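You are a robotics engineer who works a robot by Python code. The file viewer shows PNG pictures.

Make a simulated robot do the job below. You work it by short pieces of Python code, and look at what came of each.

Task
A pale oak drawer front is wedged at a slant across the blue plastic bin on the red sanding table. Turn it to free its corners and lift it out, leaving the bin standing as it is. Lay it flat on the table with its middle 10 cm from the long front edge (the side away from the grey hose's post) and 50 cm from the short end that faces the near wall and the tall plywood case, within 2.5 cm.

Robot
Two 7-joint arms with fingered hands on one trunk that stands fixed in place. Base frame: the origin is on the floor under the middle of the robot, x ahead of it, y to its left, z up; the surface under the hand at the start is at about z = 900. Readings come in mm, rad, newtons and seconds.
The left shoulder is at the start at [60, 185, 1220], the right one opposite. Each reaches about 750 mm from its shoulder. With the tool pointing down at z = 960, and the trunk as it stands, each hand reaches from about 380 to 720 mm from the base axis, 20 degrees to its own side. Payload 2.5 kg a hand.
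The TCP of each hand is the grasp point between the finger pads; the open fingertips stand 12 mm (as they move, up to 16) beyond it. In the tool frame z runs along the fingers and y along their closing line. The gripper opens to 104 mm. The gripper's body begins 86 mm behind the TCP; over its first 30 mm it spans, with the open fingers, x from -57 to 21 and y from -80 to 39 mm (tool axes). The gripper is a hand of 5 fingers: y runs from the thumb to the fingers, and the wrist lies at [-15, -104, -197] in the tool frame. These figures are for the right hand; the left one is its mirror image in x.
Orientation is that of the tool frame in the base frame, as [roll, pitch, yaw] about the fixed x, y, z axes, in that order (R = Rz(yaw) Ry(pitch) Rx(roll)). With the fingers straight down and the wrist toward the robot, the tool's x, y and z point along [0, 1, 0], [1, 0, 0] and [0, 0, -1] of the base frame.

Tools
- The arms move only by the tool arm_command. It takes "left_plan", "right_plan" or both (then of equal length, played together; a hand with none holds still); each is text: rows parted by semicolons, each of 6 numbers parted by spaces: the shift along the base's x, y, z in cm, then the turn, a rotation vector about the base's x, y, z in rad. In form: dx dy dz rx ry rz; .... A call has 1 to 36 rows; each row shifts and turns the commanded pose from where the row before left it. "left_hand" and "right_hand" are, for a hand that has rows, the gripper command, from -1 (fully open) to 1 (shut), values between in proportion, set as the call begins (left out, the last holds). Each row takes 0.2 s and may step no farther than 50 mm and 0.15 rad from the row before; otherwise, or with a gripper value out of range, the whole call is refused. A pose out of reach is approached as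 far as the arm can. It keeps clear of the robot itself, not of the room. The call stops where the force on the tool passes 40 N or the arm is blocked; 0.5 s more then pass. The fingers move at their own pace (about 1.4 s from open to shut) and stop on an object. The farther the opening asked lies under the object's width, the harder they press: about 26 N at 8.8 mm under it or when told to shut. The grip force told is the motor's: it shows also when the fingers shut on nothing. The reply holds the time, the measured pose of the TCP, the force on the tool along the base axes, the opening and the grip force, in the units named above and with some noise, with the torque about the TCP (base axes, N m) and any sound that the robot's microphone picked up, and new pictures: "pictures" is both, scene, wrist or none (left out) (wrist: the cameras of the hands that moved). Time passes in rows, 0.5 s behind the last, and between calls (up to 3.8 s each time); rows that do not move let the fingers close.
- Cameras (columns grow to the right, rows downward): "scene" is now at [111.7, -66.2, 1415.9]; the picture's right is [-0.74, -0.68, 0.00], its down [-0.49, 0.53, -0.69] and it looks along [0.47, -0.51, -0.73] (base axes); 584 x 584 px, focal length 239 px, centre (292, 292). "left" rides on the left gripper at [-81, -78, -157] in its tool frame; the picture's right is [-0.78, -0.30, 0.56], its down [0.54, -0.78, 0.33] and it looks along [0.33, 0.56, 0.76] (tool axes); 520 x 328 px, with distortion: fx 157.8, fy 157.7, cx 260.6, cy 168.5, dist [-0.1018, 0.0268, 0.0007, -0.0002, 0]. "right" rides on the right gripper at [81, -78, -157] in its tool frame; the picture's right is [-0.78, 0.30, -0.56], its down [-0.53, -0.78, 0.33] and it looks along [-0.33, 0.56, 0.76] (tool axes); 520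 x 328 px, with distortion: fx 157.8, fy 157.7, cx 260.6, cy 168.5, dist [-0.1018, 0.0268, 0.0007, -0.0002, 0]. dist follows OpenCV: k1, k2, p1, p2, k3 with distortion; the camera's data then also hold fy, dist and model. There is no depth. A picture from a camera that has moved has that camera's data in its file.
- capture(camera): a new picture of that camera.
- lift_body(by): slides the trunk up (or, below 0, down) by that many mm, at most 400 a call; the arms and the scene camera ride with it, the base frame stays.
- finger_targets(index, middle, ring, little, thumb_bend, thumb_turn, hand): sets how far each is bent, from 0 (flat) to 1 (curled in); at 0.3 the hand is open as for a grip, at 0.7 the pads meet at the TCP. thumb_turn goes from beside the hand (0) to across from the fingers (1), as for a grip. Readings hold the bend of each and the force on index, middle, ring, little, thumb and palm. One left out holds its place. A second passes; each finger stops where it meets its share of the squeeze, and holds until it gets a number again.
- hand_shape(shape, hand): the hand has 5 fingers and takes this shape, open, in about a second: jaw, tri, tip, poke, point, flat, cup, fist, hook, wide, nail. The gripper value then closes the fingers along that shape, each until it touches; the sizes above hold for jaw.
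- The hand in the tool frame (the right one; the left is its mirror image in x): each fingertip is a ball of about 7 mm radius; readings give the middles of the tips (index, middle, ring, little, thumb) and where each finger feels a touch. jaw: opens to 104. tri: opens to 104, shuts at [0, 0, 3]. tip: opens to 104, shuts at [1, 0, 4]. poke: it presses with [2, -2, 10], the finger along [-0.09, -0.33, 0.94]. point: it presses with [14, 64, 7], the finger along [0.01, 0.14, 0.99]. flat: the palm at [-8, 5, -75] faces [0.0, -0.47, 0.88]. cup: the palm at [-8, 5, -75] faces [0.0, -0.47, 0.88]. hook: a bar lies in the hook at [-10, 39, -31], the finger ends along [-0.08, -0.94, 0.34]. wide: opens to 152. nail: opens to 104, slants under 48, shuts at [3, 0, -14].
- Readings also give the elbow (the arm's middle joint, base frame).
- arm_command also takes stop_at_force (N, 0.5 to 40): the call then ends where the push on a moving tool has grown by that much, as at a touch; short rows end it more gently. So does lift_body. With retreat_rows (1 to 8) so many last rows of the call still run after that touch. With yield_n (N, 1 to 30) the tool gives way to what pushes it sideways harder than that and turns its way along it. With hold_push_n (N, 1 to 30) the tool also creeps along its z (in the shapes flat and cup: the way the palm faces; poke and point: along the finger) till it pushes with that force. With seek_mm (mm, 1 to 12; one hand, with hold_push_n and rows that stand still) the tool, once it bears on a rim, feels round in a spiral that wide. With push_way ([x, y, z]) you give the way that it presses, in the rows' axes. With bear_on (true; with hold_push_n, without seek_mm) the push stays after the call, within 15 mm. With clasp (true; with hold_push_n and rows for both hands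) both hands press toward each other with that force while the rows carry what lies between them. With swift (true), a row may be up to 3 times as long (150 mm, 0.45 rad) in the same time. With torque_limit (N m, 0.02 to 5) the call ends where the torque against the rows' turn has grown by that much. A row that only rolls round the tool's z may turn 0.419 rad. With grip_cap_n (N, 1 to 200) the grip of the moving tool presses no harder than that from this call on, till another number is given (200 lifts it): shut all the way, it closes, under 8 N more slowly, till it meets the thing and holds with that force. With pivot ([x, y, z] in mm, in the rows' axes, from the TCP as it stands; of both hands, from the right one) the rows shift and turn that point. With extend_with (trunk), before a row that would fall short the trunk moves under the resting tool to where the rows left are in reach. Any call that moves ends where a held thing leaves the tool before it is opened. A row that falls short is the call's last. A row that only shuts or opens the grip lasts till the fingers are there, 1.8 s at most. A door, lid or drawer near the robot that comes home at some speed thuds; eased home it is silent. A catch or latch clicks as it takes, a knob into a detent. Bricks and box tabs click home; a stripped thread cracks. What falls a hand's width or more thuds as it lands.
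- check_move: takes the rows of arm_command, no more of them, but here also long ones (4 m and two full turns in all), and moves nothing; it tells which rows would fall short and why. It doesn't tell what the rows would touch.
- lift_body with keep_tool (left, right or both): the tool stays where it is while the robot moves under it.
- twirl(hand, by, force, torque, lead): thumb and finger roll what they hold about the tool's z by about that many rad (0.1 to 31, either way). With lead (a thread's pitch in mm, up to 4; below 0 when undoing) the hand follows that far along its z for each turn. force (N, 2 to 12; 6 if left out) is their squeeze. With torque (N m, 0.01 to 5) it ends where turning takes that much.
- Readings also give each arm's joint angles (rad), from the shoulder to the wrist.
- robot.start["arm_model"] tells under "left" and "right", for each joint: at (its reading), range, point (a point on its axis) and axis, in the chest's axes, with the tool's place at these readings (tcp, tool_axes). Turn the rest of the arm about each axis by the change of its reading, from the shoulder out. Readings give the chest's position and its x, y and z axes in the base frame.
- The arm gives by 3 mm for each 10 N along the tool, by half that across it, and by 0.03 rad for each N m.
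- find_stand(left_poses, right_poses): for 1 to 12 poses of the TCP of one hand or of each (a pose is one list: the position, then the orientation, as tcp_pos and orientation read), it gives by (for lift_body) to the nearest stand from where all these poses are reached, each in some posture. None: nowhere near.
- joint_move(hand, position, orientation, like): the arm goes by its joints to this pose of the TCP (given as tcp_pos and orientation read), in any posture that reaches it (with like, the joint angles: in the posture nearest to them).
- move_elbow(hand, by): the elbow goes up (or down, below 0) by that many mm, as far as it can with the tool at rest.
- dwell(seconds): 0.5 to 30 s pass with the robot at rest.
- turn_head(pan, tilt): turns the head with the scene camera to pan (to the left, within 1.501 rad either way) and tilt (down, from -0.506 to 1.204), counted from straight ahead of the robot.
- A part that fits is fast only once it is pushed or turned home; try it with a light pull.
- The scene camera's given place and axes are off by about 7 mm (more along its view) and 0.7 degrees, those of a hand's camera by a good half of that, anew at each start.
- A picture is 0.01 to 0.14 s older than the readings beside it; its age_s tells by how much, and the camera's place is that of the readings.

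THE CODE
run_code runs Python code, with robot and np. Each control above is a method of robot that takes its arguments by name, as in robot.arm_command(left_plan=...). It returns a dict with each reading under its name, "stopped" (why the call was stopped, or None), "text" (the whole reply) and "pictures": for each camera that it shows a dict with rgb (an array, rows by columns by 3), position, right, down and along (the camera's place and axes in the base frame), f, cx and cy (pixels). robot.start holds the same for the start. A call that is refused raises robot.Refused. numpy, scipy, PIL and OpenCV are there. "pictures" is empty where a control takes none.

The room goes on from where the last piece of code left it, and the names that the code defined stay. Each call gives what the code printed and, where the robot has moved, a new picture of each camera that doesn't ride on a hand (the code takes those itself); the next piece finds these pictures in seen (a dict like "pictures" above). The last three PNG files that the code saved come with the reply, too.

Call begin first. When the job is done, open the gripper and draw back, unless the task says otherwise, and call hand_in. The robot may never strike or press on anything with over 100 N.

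Request:
begin()

```text
The code runs in /workdir/runs/start0.
time_s: 0.0
left_tcp_pos: [378.9, -54.1, 1220.4]
left_orientation: [-3.14, 0.002, 1.574]
left_contact_force: [-0.4, 0.2, -0.3]
left_wrist_torque: [0.01, 0.0, 0.03]
left_finger_gap: 103.8
left_finger_force: 0.0
left_shape: jaw
left_bend: [0.3, 0.3, 0.3, 0.3, 0.3, 0.97]
left_finger forces: [0.0, 0.0, 0.0, 0.0, 0.1, 0.0]
left_fingertips: [[-5.5, 57.3, 2.6], [11.8, 58.8, 4.4], [28.5, 60.7, -0.7], [43.3, 56.7, -19.3], [-0.1, -58.9, 2.1]]
left_joint angles: [2.293, 0.197, -1.536, 1.763, 1.653, -1.604, 1.569]
left_elbow: [259.6, 220.2, 1399.4]
right_tcp_pos: [289.9, -369.8, 1259.0]
right_orientation: [-3.141, 0.002, 1.571]
right_contact_force: [0.0, 0.5, -0.6]
right_wrist_torque: [-0.01, -0.03, 0.01]
right_finger_gap: 103.5
right_finger_force: 0.1
right_shape: jaw
right_bend: [0.3, 0.3, 0.3, 0.3, 0.3, 0.97]
right_finger forces: [0.0, 0.0, 0.0, 0.0, 0.1, 0.0]
right_fingertips: [[5.6, 57.8, 2.9], [-10.1, 59.1, 4.1], [-28.5, 59.0, -0.4], [-42.8, 56.8, -19.3], [0.8, -59.9, 1.6]]
right_joint angles: [0.864, 1.609, 0.201, 1.929, 1.761, -1.944, 0.393]
right_elbow: [60.8, -454.8, 1245.4]
trunk travel left (down, up): [-775.0, 75.0]
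chest position: [2.7, -2.9, 1220.8]
chest axes: [[1.0, 0.0, -0.0025], [0.0, 1.0, 0.0021], [0.0025, -0.0021, 1.0]]
head pan, tilt: [-0.827, 0.808]
at 0 s; pictures: scene
```

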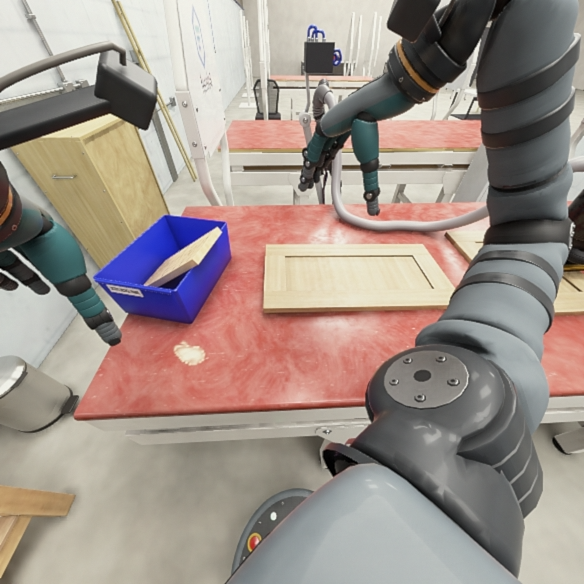

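```python
import numpy as np, cv2, json
from PIL import Image
print(robot.start.keys())
for k,v in robot.start.items():
    if k not in ('pictures','text'): print(k, v)
print({k:(v if k!='rgb' else v.shape) for k,v in robot.start['pictures']['scene'].items()})
def save(p,name,s=2):
    im=Image.fromarray(np.asarray(p['rgb']).astype(np.uint8)); im=im.resize((im.width*s,im.height*s),Image.LANCZOS); im.save(name)
for c in ('scene','left','right'):
    r=robot.capture(camera=c)
    print(r['text'][:200])
    p=r['pictures'][c]
    print({k:(v if k!='rgb' else v.shape) for k,v in p.items()})
    save(p,c+'.png')
```

```text
dict_keys(['stopped', 'text', 'time_s', 'left_tcp_pos', 'left_orientation', 'left_contact_force', 'left_wrist_torque', 'left_finger_gap', 'left_finger_force', 'left_shape', 'left_bend', 'left_finger forces', 'left_fingertips', 'left_joint angles', 'left_elbow', 'right_tcp_pos', 'right_orientation', 'right_contact_force', 'right_wrist_torque', 'right_finger_gap', 'right_finger_force', 'right_shape', 'right_bend', 'right_finger forces', 'right_fingertips', 'right_joint angles', 'right_elbow', 'trunk travel left (down, up)', 'chest position', 'chest axes', 'head pan, tilt', 'pictures', 'arm_model'])
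stopped None
time_s 0.0
left_tcp_pos [378.9, -54.1, 1220.4]
left_orientation [-3.14, 0.002, 1.574]
left_contact_force [-0.4, 0.2, -0.3]
left_wrist_torque [0.01, 0.0, 0.03]
left_finger_gap 103.8
left_finger_force 0.0
left_shape jaw
left_bend [0.3, 0.3, 0.3, 0.3, 0.3, 0.97]
left_finger forces [0.0, 0.0, 0.0, 0.0, 0.1, 0.0]
left_fingertips [[-5.5, 57.3, 2.6], [11.8, 58.8, 4.4], [28.5, 60.7, -0.7], [43.3, 56.7, -19.3], [-0.1, -58.9, 2.1]]
left_joint angles [2.293, 0.197, -1.536, 1.763, 1.653, -1.604, 1.569]
left_elbow [259.6, 220.2, 1399.4]
right_tcp_pos [289.9, -369.8, 1259.0]
right_orientation [-3.141, 0.002, 1.571]
right_contact_force [0.0, 0.5, -0.6]
right_wrist_torque [-0.01, -0.03, 0.01]
right_finger_gap 103.5
right_finger_force 0.1
right_shape jaw
right_bend [0.3, 0.3, 0.3, 0.3, 0.3, 0.97]
right_finger forces [0.0, 0.0, 0.0, 0.0, 0.1, 0.0]
right_fingertips [[5.6, 57.8, 2.9], [-10.1, 59.1, 4.1], [-28.5, 59.0, -0.4], [-42.8, 56.8, -19.3], [0.8, -59.9, 1.6]]
right_joint angles [0.864, 1.609, 0.201, 1.929, 1.761, -1.944, 0.393]
right_elbow [60.8, -454.8, 1245.4]
trunk travel left (down, up) [-775.0, 75.0]
chest position [2.7, -2.9, 1220.8]
chest axes [[1.0, 0.0, -0.0025], [0.0, 1.0, 0.0021], [0.0025, -0.0021, 1.0]]
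head pan, tilt [-0.827, 0.808]
arm_model {'left': {'at': [2.29389, 0.19809, -1.53624, 1.76331, 1.65352, -1.60431, 1.56975], 'range': [[-1.15192, 2.96706], [-0.40143, 2.56563], [-2.56563, 2.56563], [0.03491, 2.51327], [-2.86234, 2.86234], [-2.00713, 2.00713], [-3.00197, 3.00197]], 'point': [[57.0, 127.4, -0.2], [57.0, 187.6, -0.3], [116.4, 203.7, 52.4], [257.5, 221.5, 178.4], [270.9, 140.1, 194.3], [267.7, -33.2, 199.7], [301.0, -33.3, 155.9]], 'axis': [[0.0, -1.0, 0.0021], [-0.6635, 0.0016, 0.7481], [-0.7335, -0.1981, -0.6501], [0.6682, -0.0355, -0.7431], [0.0184, 0.9993, -0.0312], [-0.7964, -0.0042, -0.6048], [-0.6048, 0.0025, 0.7964]], 'slides': [False, False, False, False, False, False, False], 'tcp': [372.9, -48.8, 2.9], 'tool_axes': [[-0.001, 1.0, -0.0039], [1.0, 0.001, 0.0037], [0.0037, -0.0039, -1.0]]}, 'right': {'at': [0.86359, 1.60919, 0.20001, 1.92859, 1.76051, -1.94517, 0.39218], 'range': [[-1.15192, 2.96706], [-0.40143, 2.56563], [-2.56563, 2.56563], [0.03491, 2.51327], [-2.86234, 2.86234], [-2.00713, 2.00713], [-3.00197, 3.00197]], 'point': [[57.0, -122.2, 0.4], [57.0, -182.4, 0.5], [54.6, -263.3, 2.7], [58.8, -452.0, 25.3], [99.4, -441.4, 98.0], [179.7, -379.1, 238.6], [213.0, -379.3, 194.8]], 'axis': [[0.0, -1.0, 0.0021], [-0.6478, -0.0016, -0.7618], [-0.0292, -0.9992, 0.027], [-0.8748, 0.0386, 0.483], [0.4632, 0.3588, 0.8103], [0.3045, -0.9231, 0.2347], [0.6053, -0.0028, -0.796]], 'slides': [False, False, False, False, False, False, False], 'tcp': [285.0, -364.8, 41.7], 'tool_axes': [[-0.0002, 1.0, -0.0036], [1.0, 0.0003, 0.0044], [0.0044, -0.0036, -1.0]]}}
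{'position': array([ 111.7,  -66.2, 1415.9]), 'right': array([-7.356e-01, -6.775e-01,  4.000e-04]), 'down': array([-0.4915,  0.5332, -0.6886]), 'along': array([ 0.4663, -0.5067, -0.7252]), 'f': 239.3, 'cx': 292.0, 'cy': 292.0, 'age_s': 0.114, 'rgb': (584, 584, 3)}
taken
{'position': array([ 111.7,  -66.2, 1415.9]), 'right': array([-7.356e-01, -6.775e-01,  4.000e-04]), 'down': array([-0.4915,  0.5332, -0.6886]), 'along': array([ 0.4663, -0.5067, -0.7252]), 'f': 239.3, 'cx': 292.0, 'cy': 292.0, 'age_s': 0.114, 'rgb': (584, 584, 3)}
taken
{'position': array([ 300.4, -136. , 1376.7]), 'right': array([-0.2954, -0.7757, -0.5577]), 'down': array([-0.778 ,  0.5342, -0.331 ]), 'along': array([ 0.5546,  0.3361, -0.7612]), 'f': 157.8, 'cx': 260.6, 'cy': 168.5, 'fy': 157.7, 'dist': array([-0.1018,  0.0268,  0.0007, -0.0002,  0.    ]), 'model': 'radial', 'age_s': 0.11, 'rgb': (328, 520, 3)}
taken
{'position': array([ 213.8, -289.7, 1416.1]), 'right': array([ 0.2965, -0.7756,  0.5572]), 'down': array([-0.7767, -0.5354, -0.3319]), 'along': array([ 0.5558, -0.3344, -0.7611]), 'f': 157.8, 'cx': 260.6, 'cy': 168.5, 'fy': 157.7, 'dist': array([-0.1018,  0.0268,  0.0007, -0.0002,  0.    ]), 'model': 'radial', 'age_s': 0.087, 'rgb': (328, 520, 3)}
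at 0 s; pictures: scene.png, left.png, right.png
```

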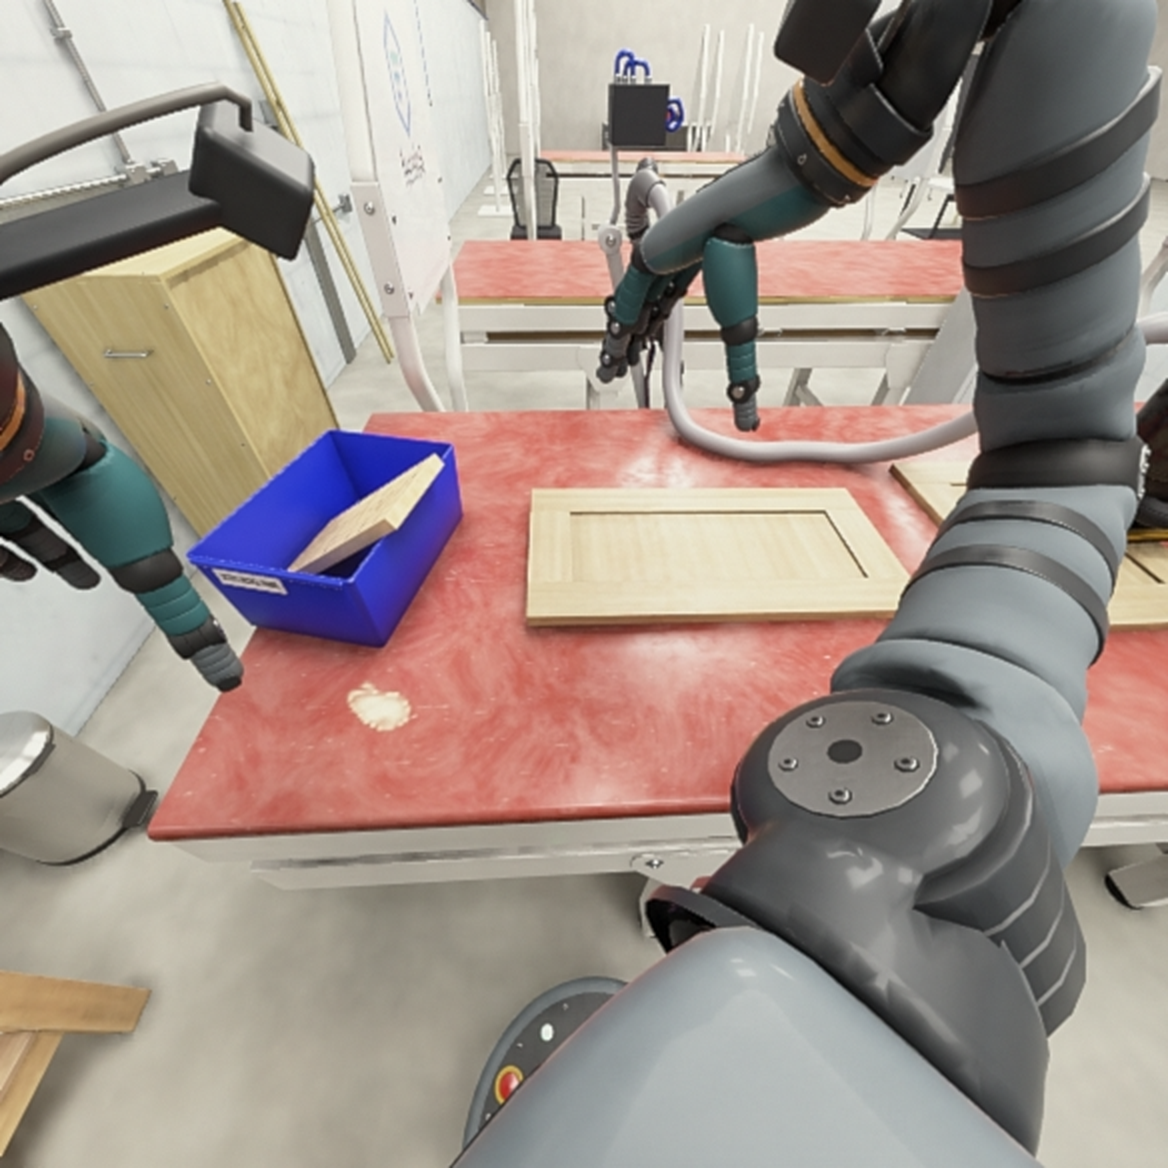

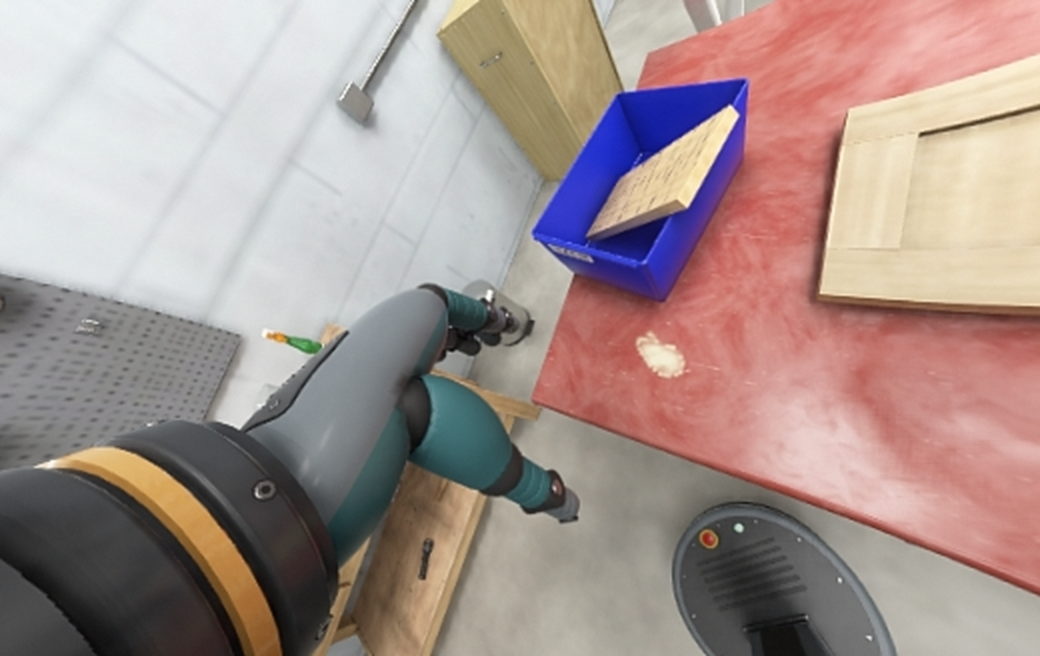

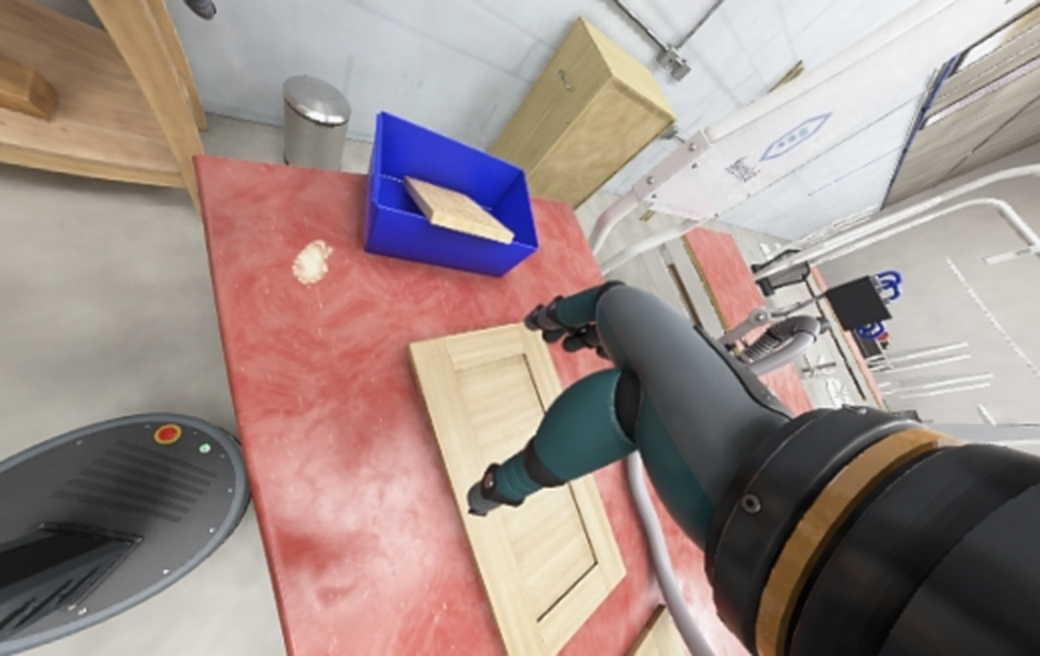

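```python
from scipy.spatial.transform import Rotation as Rot
from scipy.optimize import least_squares
np.set_printoptions(precision=3,suppress=True,linewidth=150)
P0={c:robot.capture(camera=c)['pictures'][c] for c in ('scene','left','right')}
def Kd(p):
    K=np.array([[p['f'],0,p['cx']],[0,p.get('fy',p['f']),p['cy']],[0,0,1.]])
    d=np.array(p['dist'],float) if 'dist' in p else np.zeros(5)
    return K,d
def Rc(p):
    M=np.array([p['right'],p['down'],p['along']],float).T
    U,S,V=np.linalg.svd(M); return U@V
def ray(p,uv):
    K,d=Kd(p)
    n=cv2.undistortPointsIter(np.array([[uv]],float),K,d,None,None,(cv2.TERM_CRITERIA_COUNT|cv2.TERM_CRITERIA_EPS,100,1e-9))[0,0]
    v=Rc(p)@np.array([n[0],n[1],1.]); return np.array(p['position'],float),v/np.linalg.norm(v)
def proj(p,X):
    K,d=Kd(p); X=np.atleast_2d(np.array(X,float))
    Y=(X-p['position'])@Rc(p)
    return cv2.projectPoints(Y,np.zeros(3),np.zeros(3),K,d)[0][:,0]
def onz(p,uv,z):
    o,v=ray(p,uv); return o+v*(z-o[2])/v[2]
def tri(obs):
    A=np.zeros((3,3));b=np.zeros(3)
    for p,uv in obs:
        o,v=ray(p,uv); M=np.eye(3)-np.outer(v,v); A+=M;b+=M@o
    X=np.linalg.solve(A,b)
    return X,[np.round(proj(p,X)[0]-uv,1) for p,uv in obs]
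def crop(p,box,name,s=8,grid=10,pts=None,lines=None):
    x0,y0,x1,y1=box
    im=np.asarray(p['rgb']).astype(np.uint8)[y0:y1,x0:x1]
    im=np.ascontiguousarray(cv2.resize(im,None,fx=s,fy=s,interpolation=cv2.INTER_CUBIC))
    T=lambda u,v:(int(round((u-x0+0.5)*s)),int(round((v-y0+0.5)*s)))
    if grid:
        for u in range((x0//grid+1)*grid,x1,grid):
            x=T(u,0)[0]; cv2.line(im,(x,0),(x,8),(0,0,0),1); cv2.putText(im,str(u),(x-12,20),0,0.38,(0,0,0),1)
            for v in range((y0//grid+1)*grid,y1,grid):
                cv2.circle(im,T(u,v),1,(0,255,0),-1)
        for v in range((y0//grid+1)*grid,y1,grid):
            y=T(0,v)[1]; cv2.line(im,(0,y),(8,y),(0,0,0),1); cv2.putText(im,str(v),(10,y+4),0,0.38,(0,0,0),1)
    if pts is not None:
        for q in proj(p,pts): cv2.circle(im,T(*q),3,(255,0,255),1)
    if lines is not None:
        for a,b,*c in lines:
            Q=proj(p,np.linspace(a,b,12))
            for i in range(11): cv2.line(im,T(*Q[i]),T(*Q[i+1]),c[0] if c else (0,255,255),1)
    Image.fromarray(im).save(name)
crop(P0['scene'],(85,205,245,335),'a.png',7)
crop(P0['left'],(255,25,395,160),'b.png',8)
crop(P0['right'],(170,45,290,150),'c.png',9)
```

```text
at 0 s; pictures: a.png, b.png, c.png
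```

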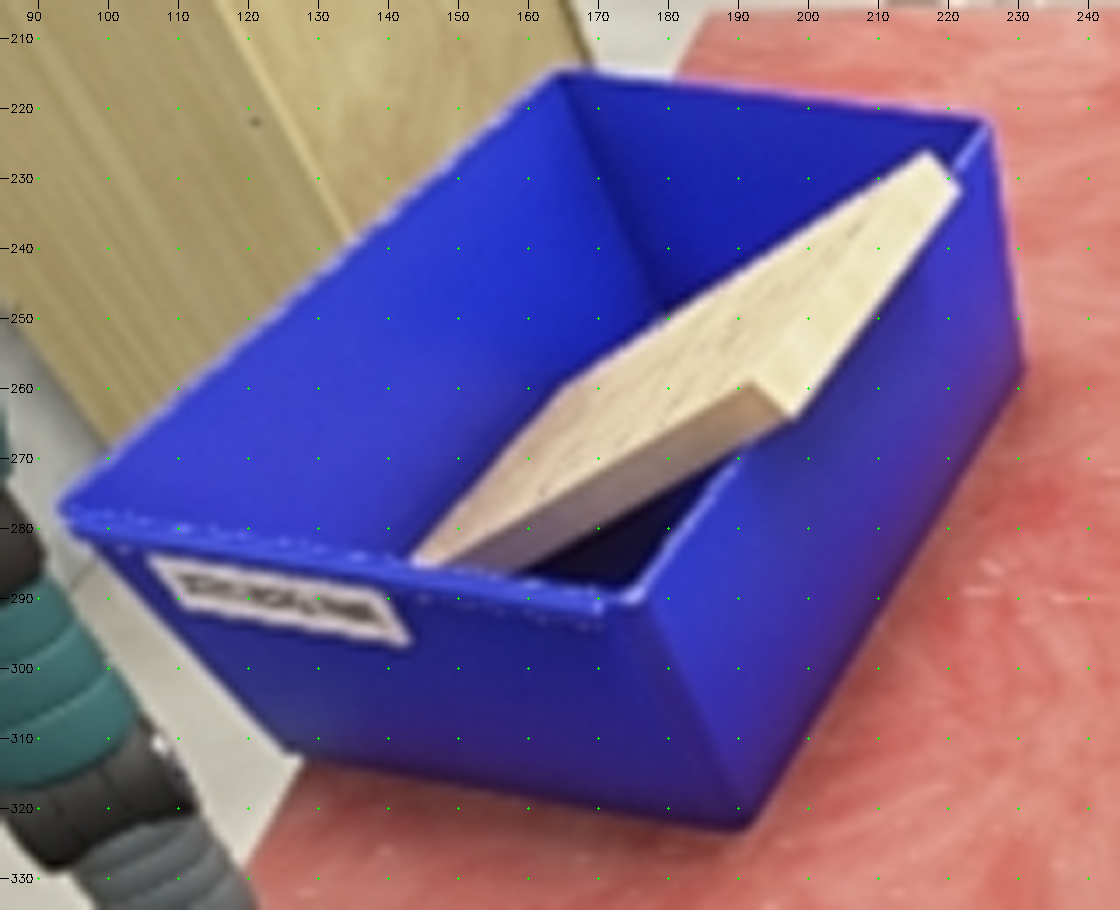

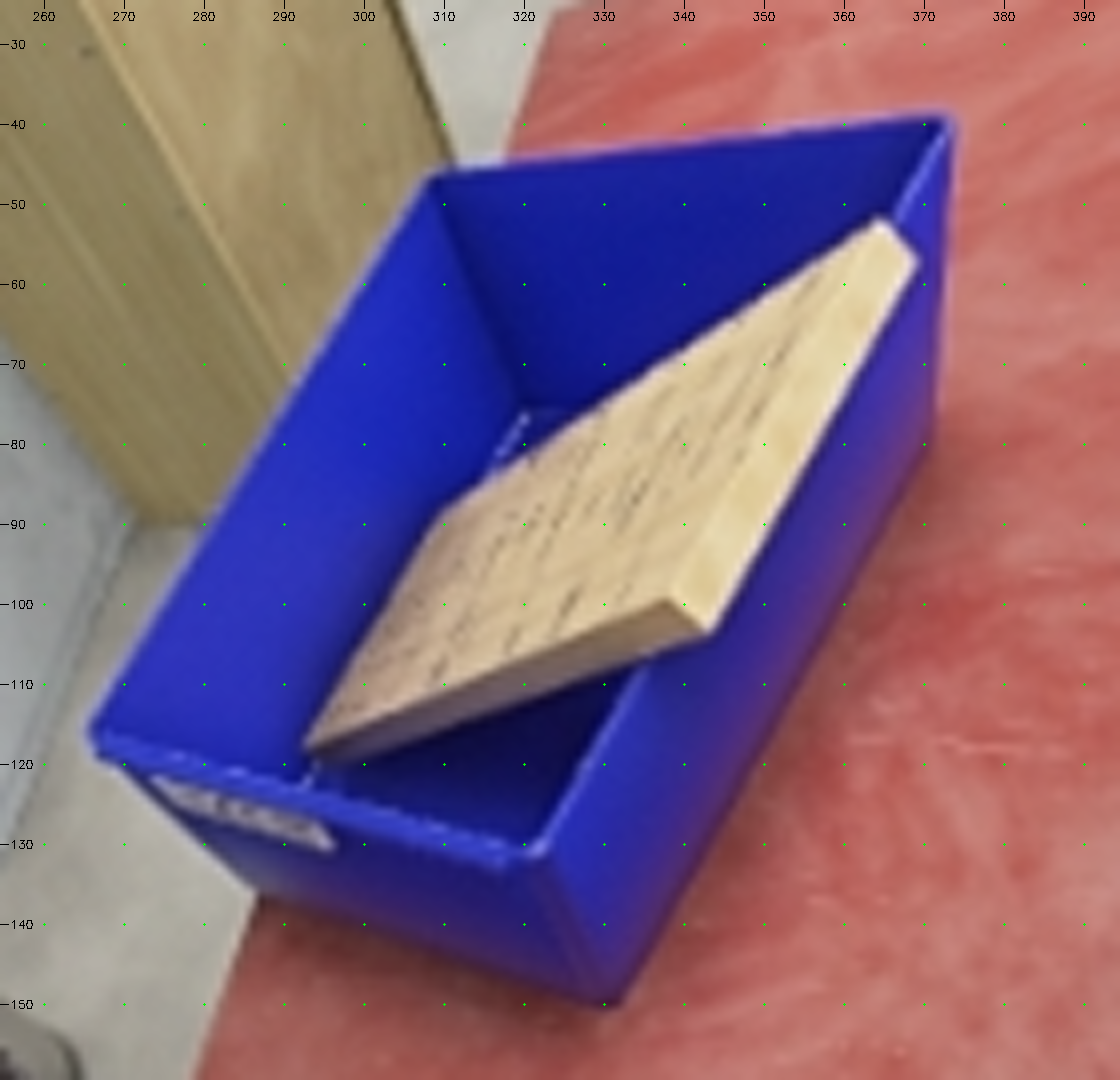

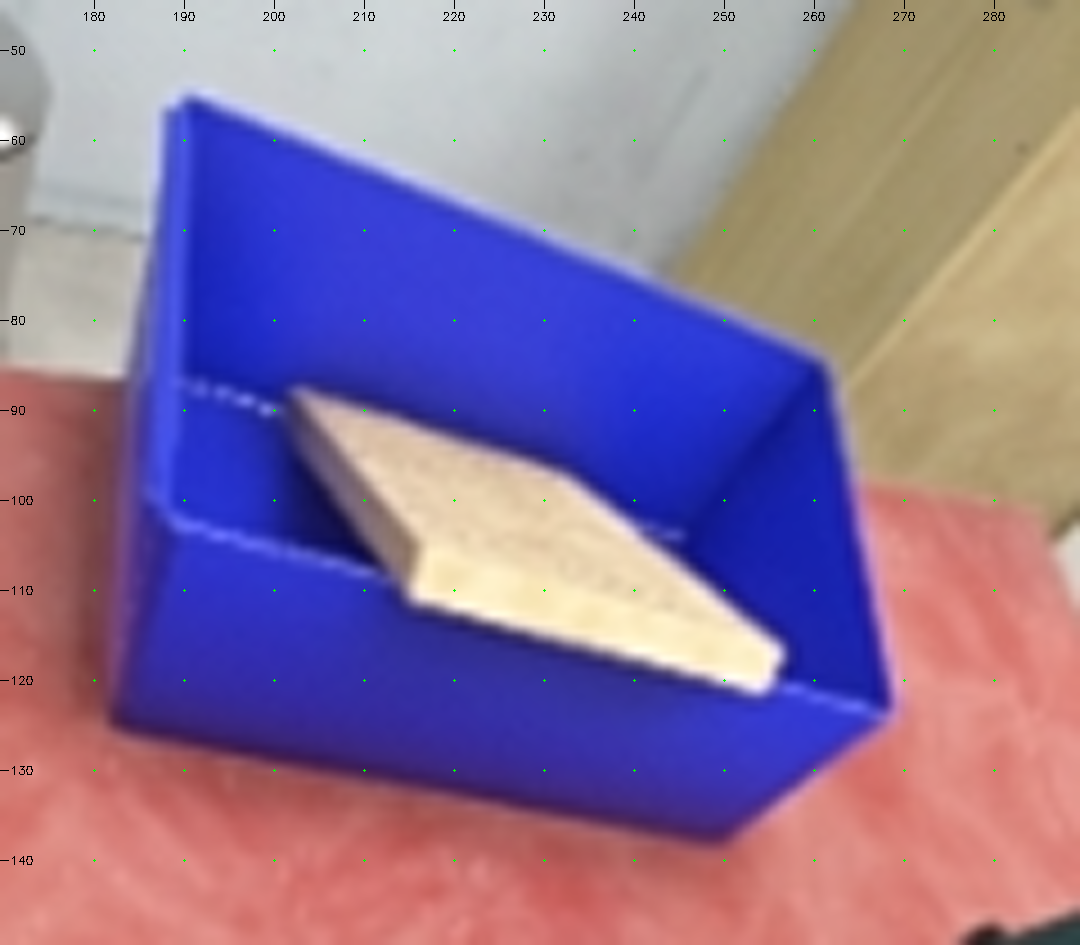

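```python
S,L,R=P0['scene'],P0['left'],P0['right']
pts={
'bd_top_near':[(S,(192,259)),(L,(338,99.3)),(R,(216,104.8))],
'bd_top_far':[(S,(217,226)),(L,(364.5,51.5)),(R,(257,116.5))],
'bd_und_near':[(S,(198,264.3)),(L,(343.6,103.5)),(R,(215,111))],
'bd_und_far':[(S,(222,231.3)),(L,(369.3,57)),(R,(255,121.7))],
'bd_low_near':[(S,(143,284.5)),(L,(292.5,117.5)),(R,(202,87.7))],
'bd_low_far':[(S,(165,259.7)),(L,(309.5,88.5)),(R,(232.5,97))],
'rim_nl':[(S,(93,276.5)),(L,(265.5,115)),(R,(190.5,54.8))],
'rim_fl':[(S,(164,214.5)),(L,(308,46)),(R,(261.5,84.5))],
'rim_fr':[(S,(226,221.5)),(L,(373.5,38.5)),(R,(268.8,123.5))],
'rim_nr':[(S,(175.5,290.3)),(L,(322,131.3)),(R,(189,102.5))],
'bot_nr':[(S,(191,323.3)),(L,(331.5,150.8)),(R,(182,125))],
'bot_fr':[(S,(231,258)),(L,(371.3,79.5)),(R,(250,138))],
'bot_nl':[(S,(125,312)),(L,(286,136))],
'tab_nl':[(S,(74.5,414)),(L,(266,198.5)),(R,(97,78))],
'tab_fl':[(S,(186,206.5)),(L,(324,26)),(R,(285,101.5))],
'door_nl':[(S,(263.5,308)),(L,(409,147)),(R,(205,171.5))],
}
G={}
for k,o in pts.items():
    X,e=tri(o);G[k]=X;print(k,X.round(0),e)
for a,b in [('bd_top_near','bd_top_far'),('bd_top_near','bd_low_near'),('bd_top_far','bd_low_far'),('bd_top_near','bd_und_near'),('rim_nl','rim_nr'),('rim_nr','rim_fr')]:
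    print(a,b,np.linalg.norm(G[a]-G[b]),G[b]-G[a])
for uv in [(74.5,414),(186,206.5),(364,404),(584,396),(263.5,308),(265.5,244),(424,244),(440,305)]:
    print(uv,onz(S,uv,900))
```

```text
bd_top_near [ 568. -237. 1067.] [array([4.6, 0.3]), array([-3.1,  0.2]), array([-0.4, -1.1])]
bd_top_far [ 642. -359. 1068.] [array([4.1, 0.6]), array([-2.9,  0.2]), array([-0.4, -1.3])]
bd_und_near [ 561. -244. 1052.] [array([4.7, 0.2]), array([-3.2,  0.2]), array([-0.4, -1.2])]
bd_und_far [ 633. -364. 1052.] [array([3.9, 0.7]), array([-2.7,  0. ]), array([-0.4, -1.3])]
bd_low_near [ 727. -136.  944.] [array([3. , 2.1]), array([-0.3, -0.8]), array([-0.1, -1.9])]
bd_low_far [ 831. -247.  914.] [array([4. , 0.7]), array([-2. ,  0.3]), array([ 0., -1.])]
rim_nl [ 733.  -61. 1026.] [array([5.3, 1. ]), array([-2.2,  0.5]), array([ 0.5, -0.9])]
rim_fl [ 890. -319. 1025.] [array([3.9, 0.8]), array([-2.1,  0.8]), array([ 0.2, -1.1])]
rim_fr [ 692. -418. 1037.] [array([3.7, 0.3]), array([-2.8,  1. ]), array([-0.2, -1.3])]
rim_nr [ 548. -170. 1029.] [array([4.9, 0.4]), array([-2.9, -0.5]), array([-0.6, -0.9])]
bot_nr [ 552. -170.  903.] [array([ 4.5, -0.2]), array([-2.6, -0.2]), array([-0.5, -0.8])]
bot_fr [ 696. -410.  902.] [array([ 3.5, -0.1]), array([-2.6,  0.1]), array([-0.6, -0.8])]
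bot_nl [692. -69. 926.] [array([ 4.9, -0.5]), array([-2.8,  0.4])]
tab_nl [532. 109. 891.] [array([ 7.3, -0.1]), array([-2.1,  0.2]), array([ 0.2, -1.5])]
tab_fl [1169. -514.  885.] [array([3.2, 0.5]), array([-1.7,  0.9]), array([ 0.1, -1. ])]
door_nl [ 434. -320.  930.] [array([ 3.6, -0.3]), array([-2.9, -0.7]), array([-1., -1.])]
bd_top_near bd_top_far 142.5710770543815 [  74.101 -121.8      0.454]
bd_top_near bd_low_near 224.6200428269086 [ 158.686  100.962 -122.799]
bd_top_far bd_low_far 267.6419022984584 [ 188.638  111.571 -153.622]
bd_top_near bd_und_near 18.419096267754163 [ -7.226  -6.681 -15.57 ]
rim_nl rim_nr 215.66249422237135 [-185.91  -109.287    2.104]
rim_nr rim_fr 287.4049623684748 [ 144.636 -248.205    8.741]
(74.5, 414) [535.435 116.332 900.   ]
(186, 206.5) [1153.256 -493.608  900.   ]
(364, 404) [ 119.058 -293.268  900.   ]
(584, 396) [-213.209 -621.249  900.   ]
(263.5, 308) [ 460.217 -327.309  900.   ]
(265.5, 244) [ 679.647 -539.503  900.   ]
(424, 244) [ 251.595 -934.214  900.   ]
(440, 305) [ 101.32  -673.053  900.   ]
at 0 s; pictures: none, as the robot has not moved
```

```python
last=robot.start
def upd(r):
    global last
    if 'right_tcp_pos' in r: last=r
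    return r
def pose(h,r=None):
    r=r or last
    return np.array(r[h+'_tcp_pos'],float),Rot.from_euler('xyz',r[h+'_orientation']).as_matrix()
def rpy(R): return Rot.from_matrix(R).as_euler('xyz').tolist()
def rows_between(p0,R0,p1,R1,step=30,astep=0.1,n=None):
    d=np.array(p1,float)-p0; rv=Rot.from_matrix(R1@R0.T).as_rotvec()
    if n is None: n=int(max(1,np.ceil(np.linalg.norm(d)/step),np.ceil(np.linalg.norm(rv)/astep)))
    return [np.r_[d/n/10,rv/n]]*n
def txt(rows): return '; '.join(' '.join('%.5f'%v for v in r) for r in rows)
def show(r,h):
    print('t',r.get('time_s'),'stopped',r['stopped'])
    for k in ('tcp_pos','orientation','contact_force','wrist_torque','finger_gap','finger_force','finger forces','joint angles','elbow'):
        print('  ',h,k,r.get(h+'_'+k))
def go(h,p,R=None,step=30,astep=0.1,n=None,still=0,quiet=False,**kw):
    p0,R0=pose(h)
    if R is None:R=R0
    rows=rows_between(p0,R0,p,R,step,astep,n)+[np.zeros(6)]*still
    r=upd(robot.arm_command(**{h+'_plan':txt(rows)},**kw))
    if not quiet: show(r,h)
    return r
def chk(h,p,R):
    p0,R0=pose(h)
    return robot.check_move(**{h+'_plan':txt(rows_between(p0,R0,p,R))})['text']
def Rz(a): return Rot.from_euler('z',a,degrees=True).as_matrix()
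def Rax(ax,a): return Rot.from_rotvec(np.array(ax,float)/np.linalg.norm(ax)*np.radians(a)).as_matrix()
Rdown=np.array([[0,1,0],[1,0,0],[0,0,-1.]]).T
VIEWS=[]
def snap(cams=('scene','left','right')):
    out={}
    for c in cams:
        p=robot.capture(camera=c)['pictures'][c]; p['cam']=c; p['state']=last; VIEWS.append(p); out[c]=p; p['id']=len(VIEWS)-1
    return out
for c in P0: P0[c]['cam']=c; P0[c]['state']=robot.start; VIEWS.append(P0[c]); P0[c]['id']=len(VIEWS)-1
print(chk('left',[500,-40,1200],Rz(-30)@Rdown))
print(chk('right',[500,-400,1200],Rz(20)@Rdown))
print(chk('left',[450,100,1200],Rz(-30)@Rdown))
```

```text
every row is in reach
left fingertips at the last pose, as now bent (base frame): [[546.0, -73.0, 1198.0], [555.0, -59.0, 1197.0], [565.0, -45.0, 1201.0], [570.0, -30.0, 1220.0], [448.0, -9.0, 1199.0]]
every row is in reach
right fingertips at the last pose, as now bent (base frame): [[553.0, -374.0, 1197.0], [559.0, -389.0, 1196.0], [565.0, -405.0, 1200.0], [569.0, -420.0, 1219.0], [445.0, -419.0, 1198.0]]
every row is in reach
left fingertips at the last pose, as now bent (base frame): [[496.0, 67.0, 1198.0], [506.0, 81.0, 1197.0], [515.0, 96.0, 1201.0], [520.0, 110.0, 1220.0], [398.0, 131.0, 1199.0]]
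at 0 s; pictures: scene
```

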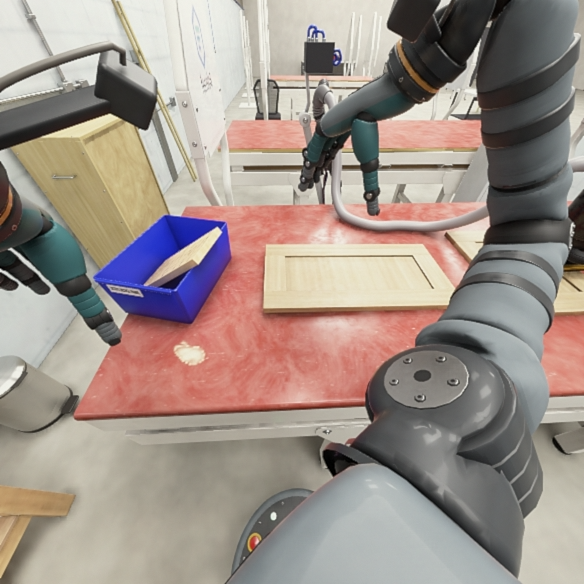

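```python
go('left',[570,20,1130],Rz(-25)@Rdown,still=2)
v=snap(('left',)); save(v['left'],'a.png')
go('right',[560,-400,1170],Rz(25)@Rdown,still=2)
v=snap(); save(v['right'],'b.png')
```

```text
t 3.0 stopped None
   left tcp_pos [569.8, 21.3, 1131.1]
   left orientation [-3.139, -0.007, 1.132]
   left contact_force [-0.5, -0.8, 0.0]
   left wrist_torque [-0.01, -0.01, 0.02]
   left finger_gap 104.0
   left finger_force 0.2
   left finger forces [0.0, 0.1, 0.0, 0.0, 0.0, 0.0]
   left joint angles [1.864, 0.386, -1.628, 1.292, 1.501, -1.124, 0.525]
   left elbow [306.8, 268.4, 1296.9]
t 6.1 stopped None
   right tcp_pos [563.7, -401.4, 1170.1]
   right orientation [3.139, -0.001, 2.005]
   right contact_force [0.7, -0.3, -0.5]
   right wrist_torque [0.02, 0.02, -0.01]
   right finger_gap 103.6
   right finger_force 0.2
   right finger forces [0.0, 0.0, 0.0, 0.0, 0.0, 0.0]
   right joint angles [-0.969, 2.36, 0.764, 0.611, 2.536, -1.237, -0.785]
   right elbow [234.6, -364.4, 1322.9]
at 6 s; pictures: scene, a.png, b.png
```

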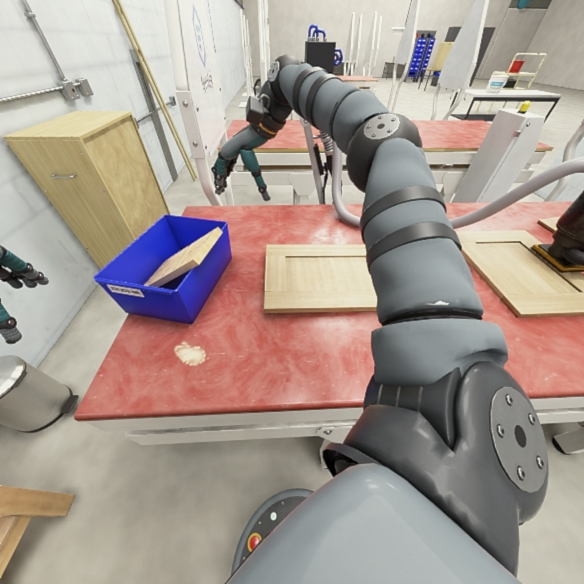

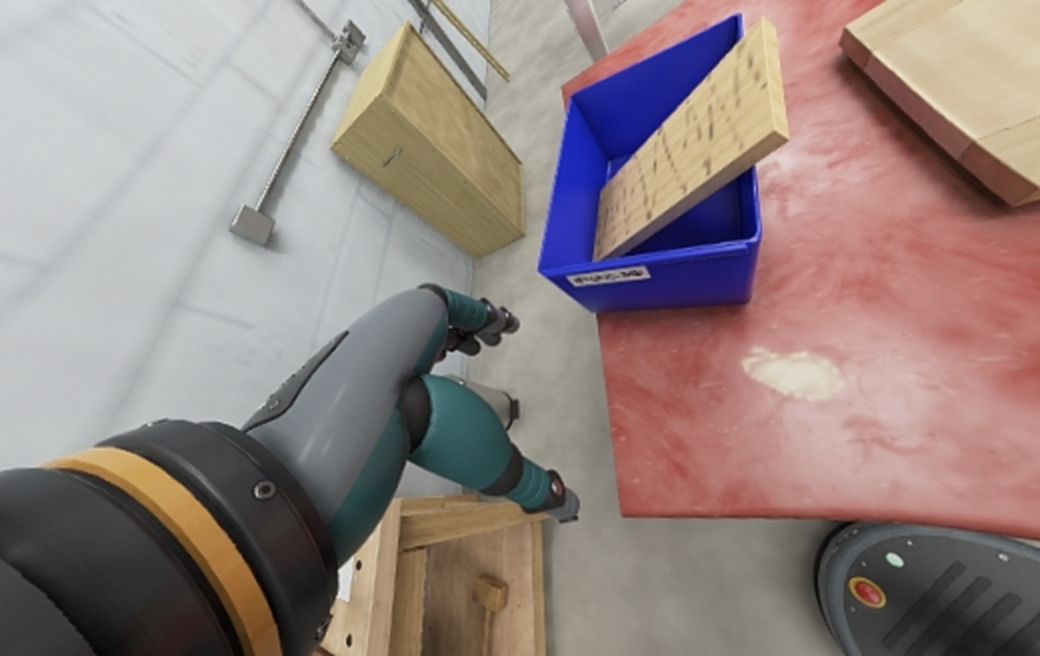

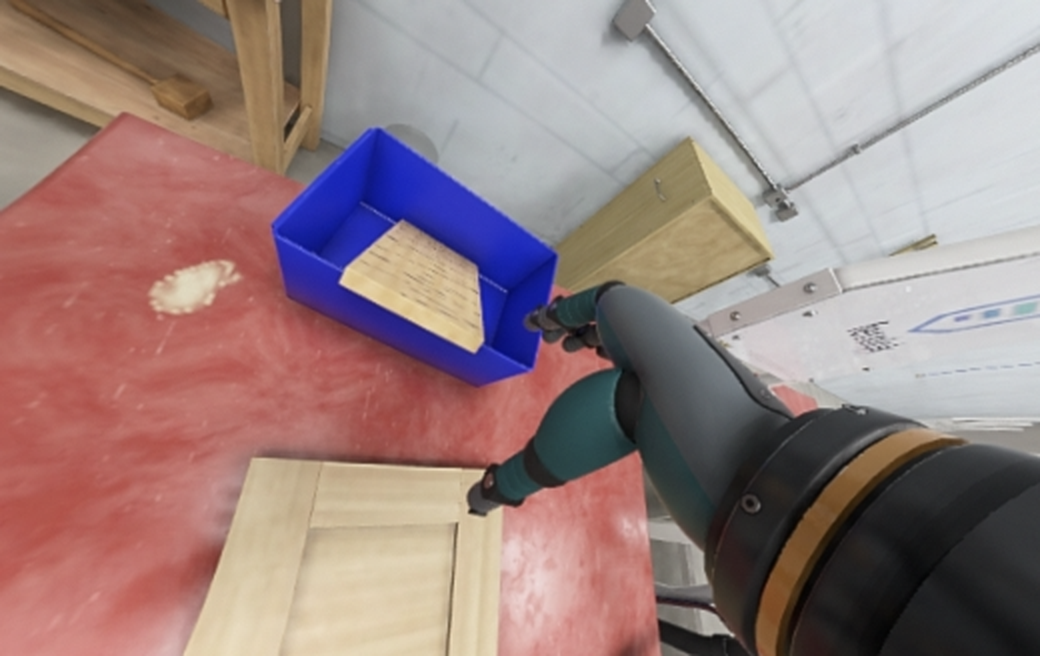

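```python
print([(p['id'],p['cam'],p['position']) for p in VIEWS])
L2,R2=VIEWS[3],VIEWS[6]
crop(L2,(260,0,405,165),'a.png',7)
crop(R2,(125,55,290,200),'b.png',7)
crop(L2,(290,140,450,280),'c.png',6)
```

```text
[(0, 'scene', array([ 111.7,  -66.2, 1415.9])), (1, 'left', array([ 300.4, -136. , 1376.7])), (2, 'right', array([ 213.8, -289.7, 1416.1])), (3, 'left', array([ 462.7,  -20.3, 1286.7])), (4, 'scene', array([ 115. ,  -65.4, 1416.5])), (5, 'left', array([ 463.9,  -20.1, 1285.6])), (6, 'right', array([ 457.9, -361.5, 1327.2]))]
at 6 s; pictures: a.png, b.png, c.png
```

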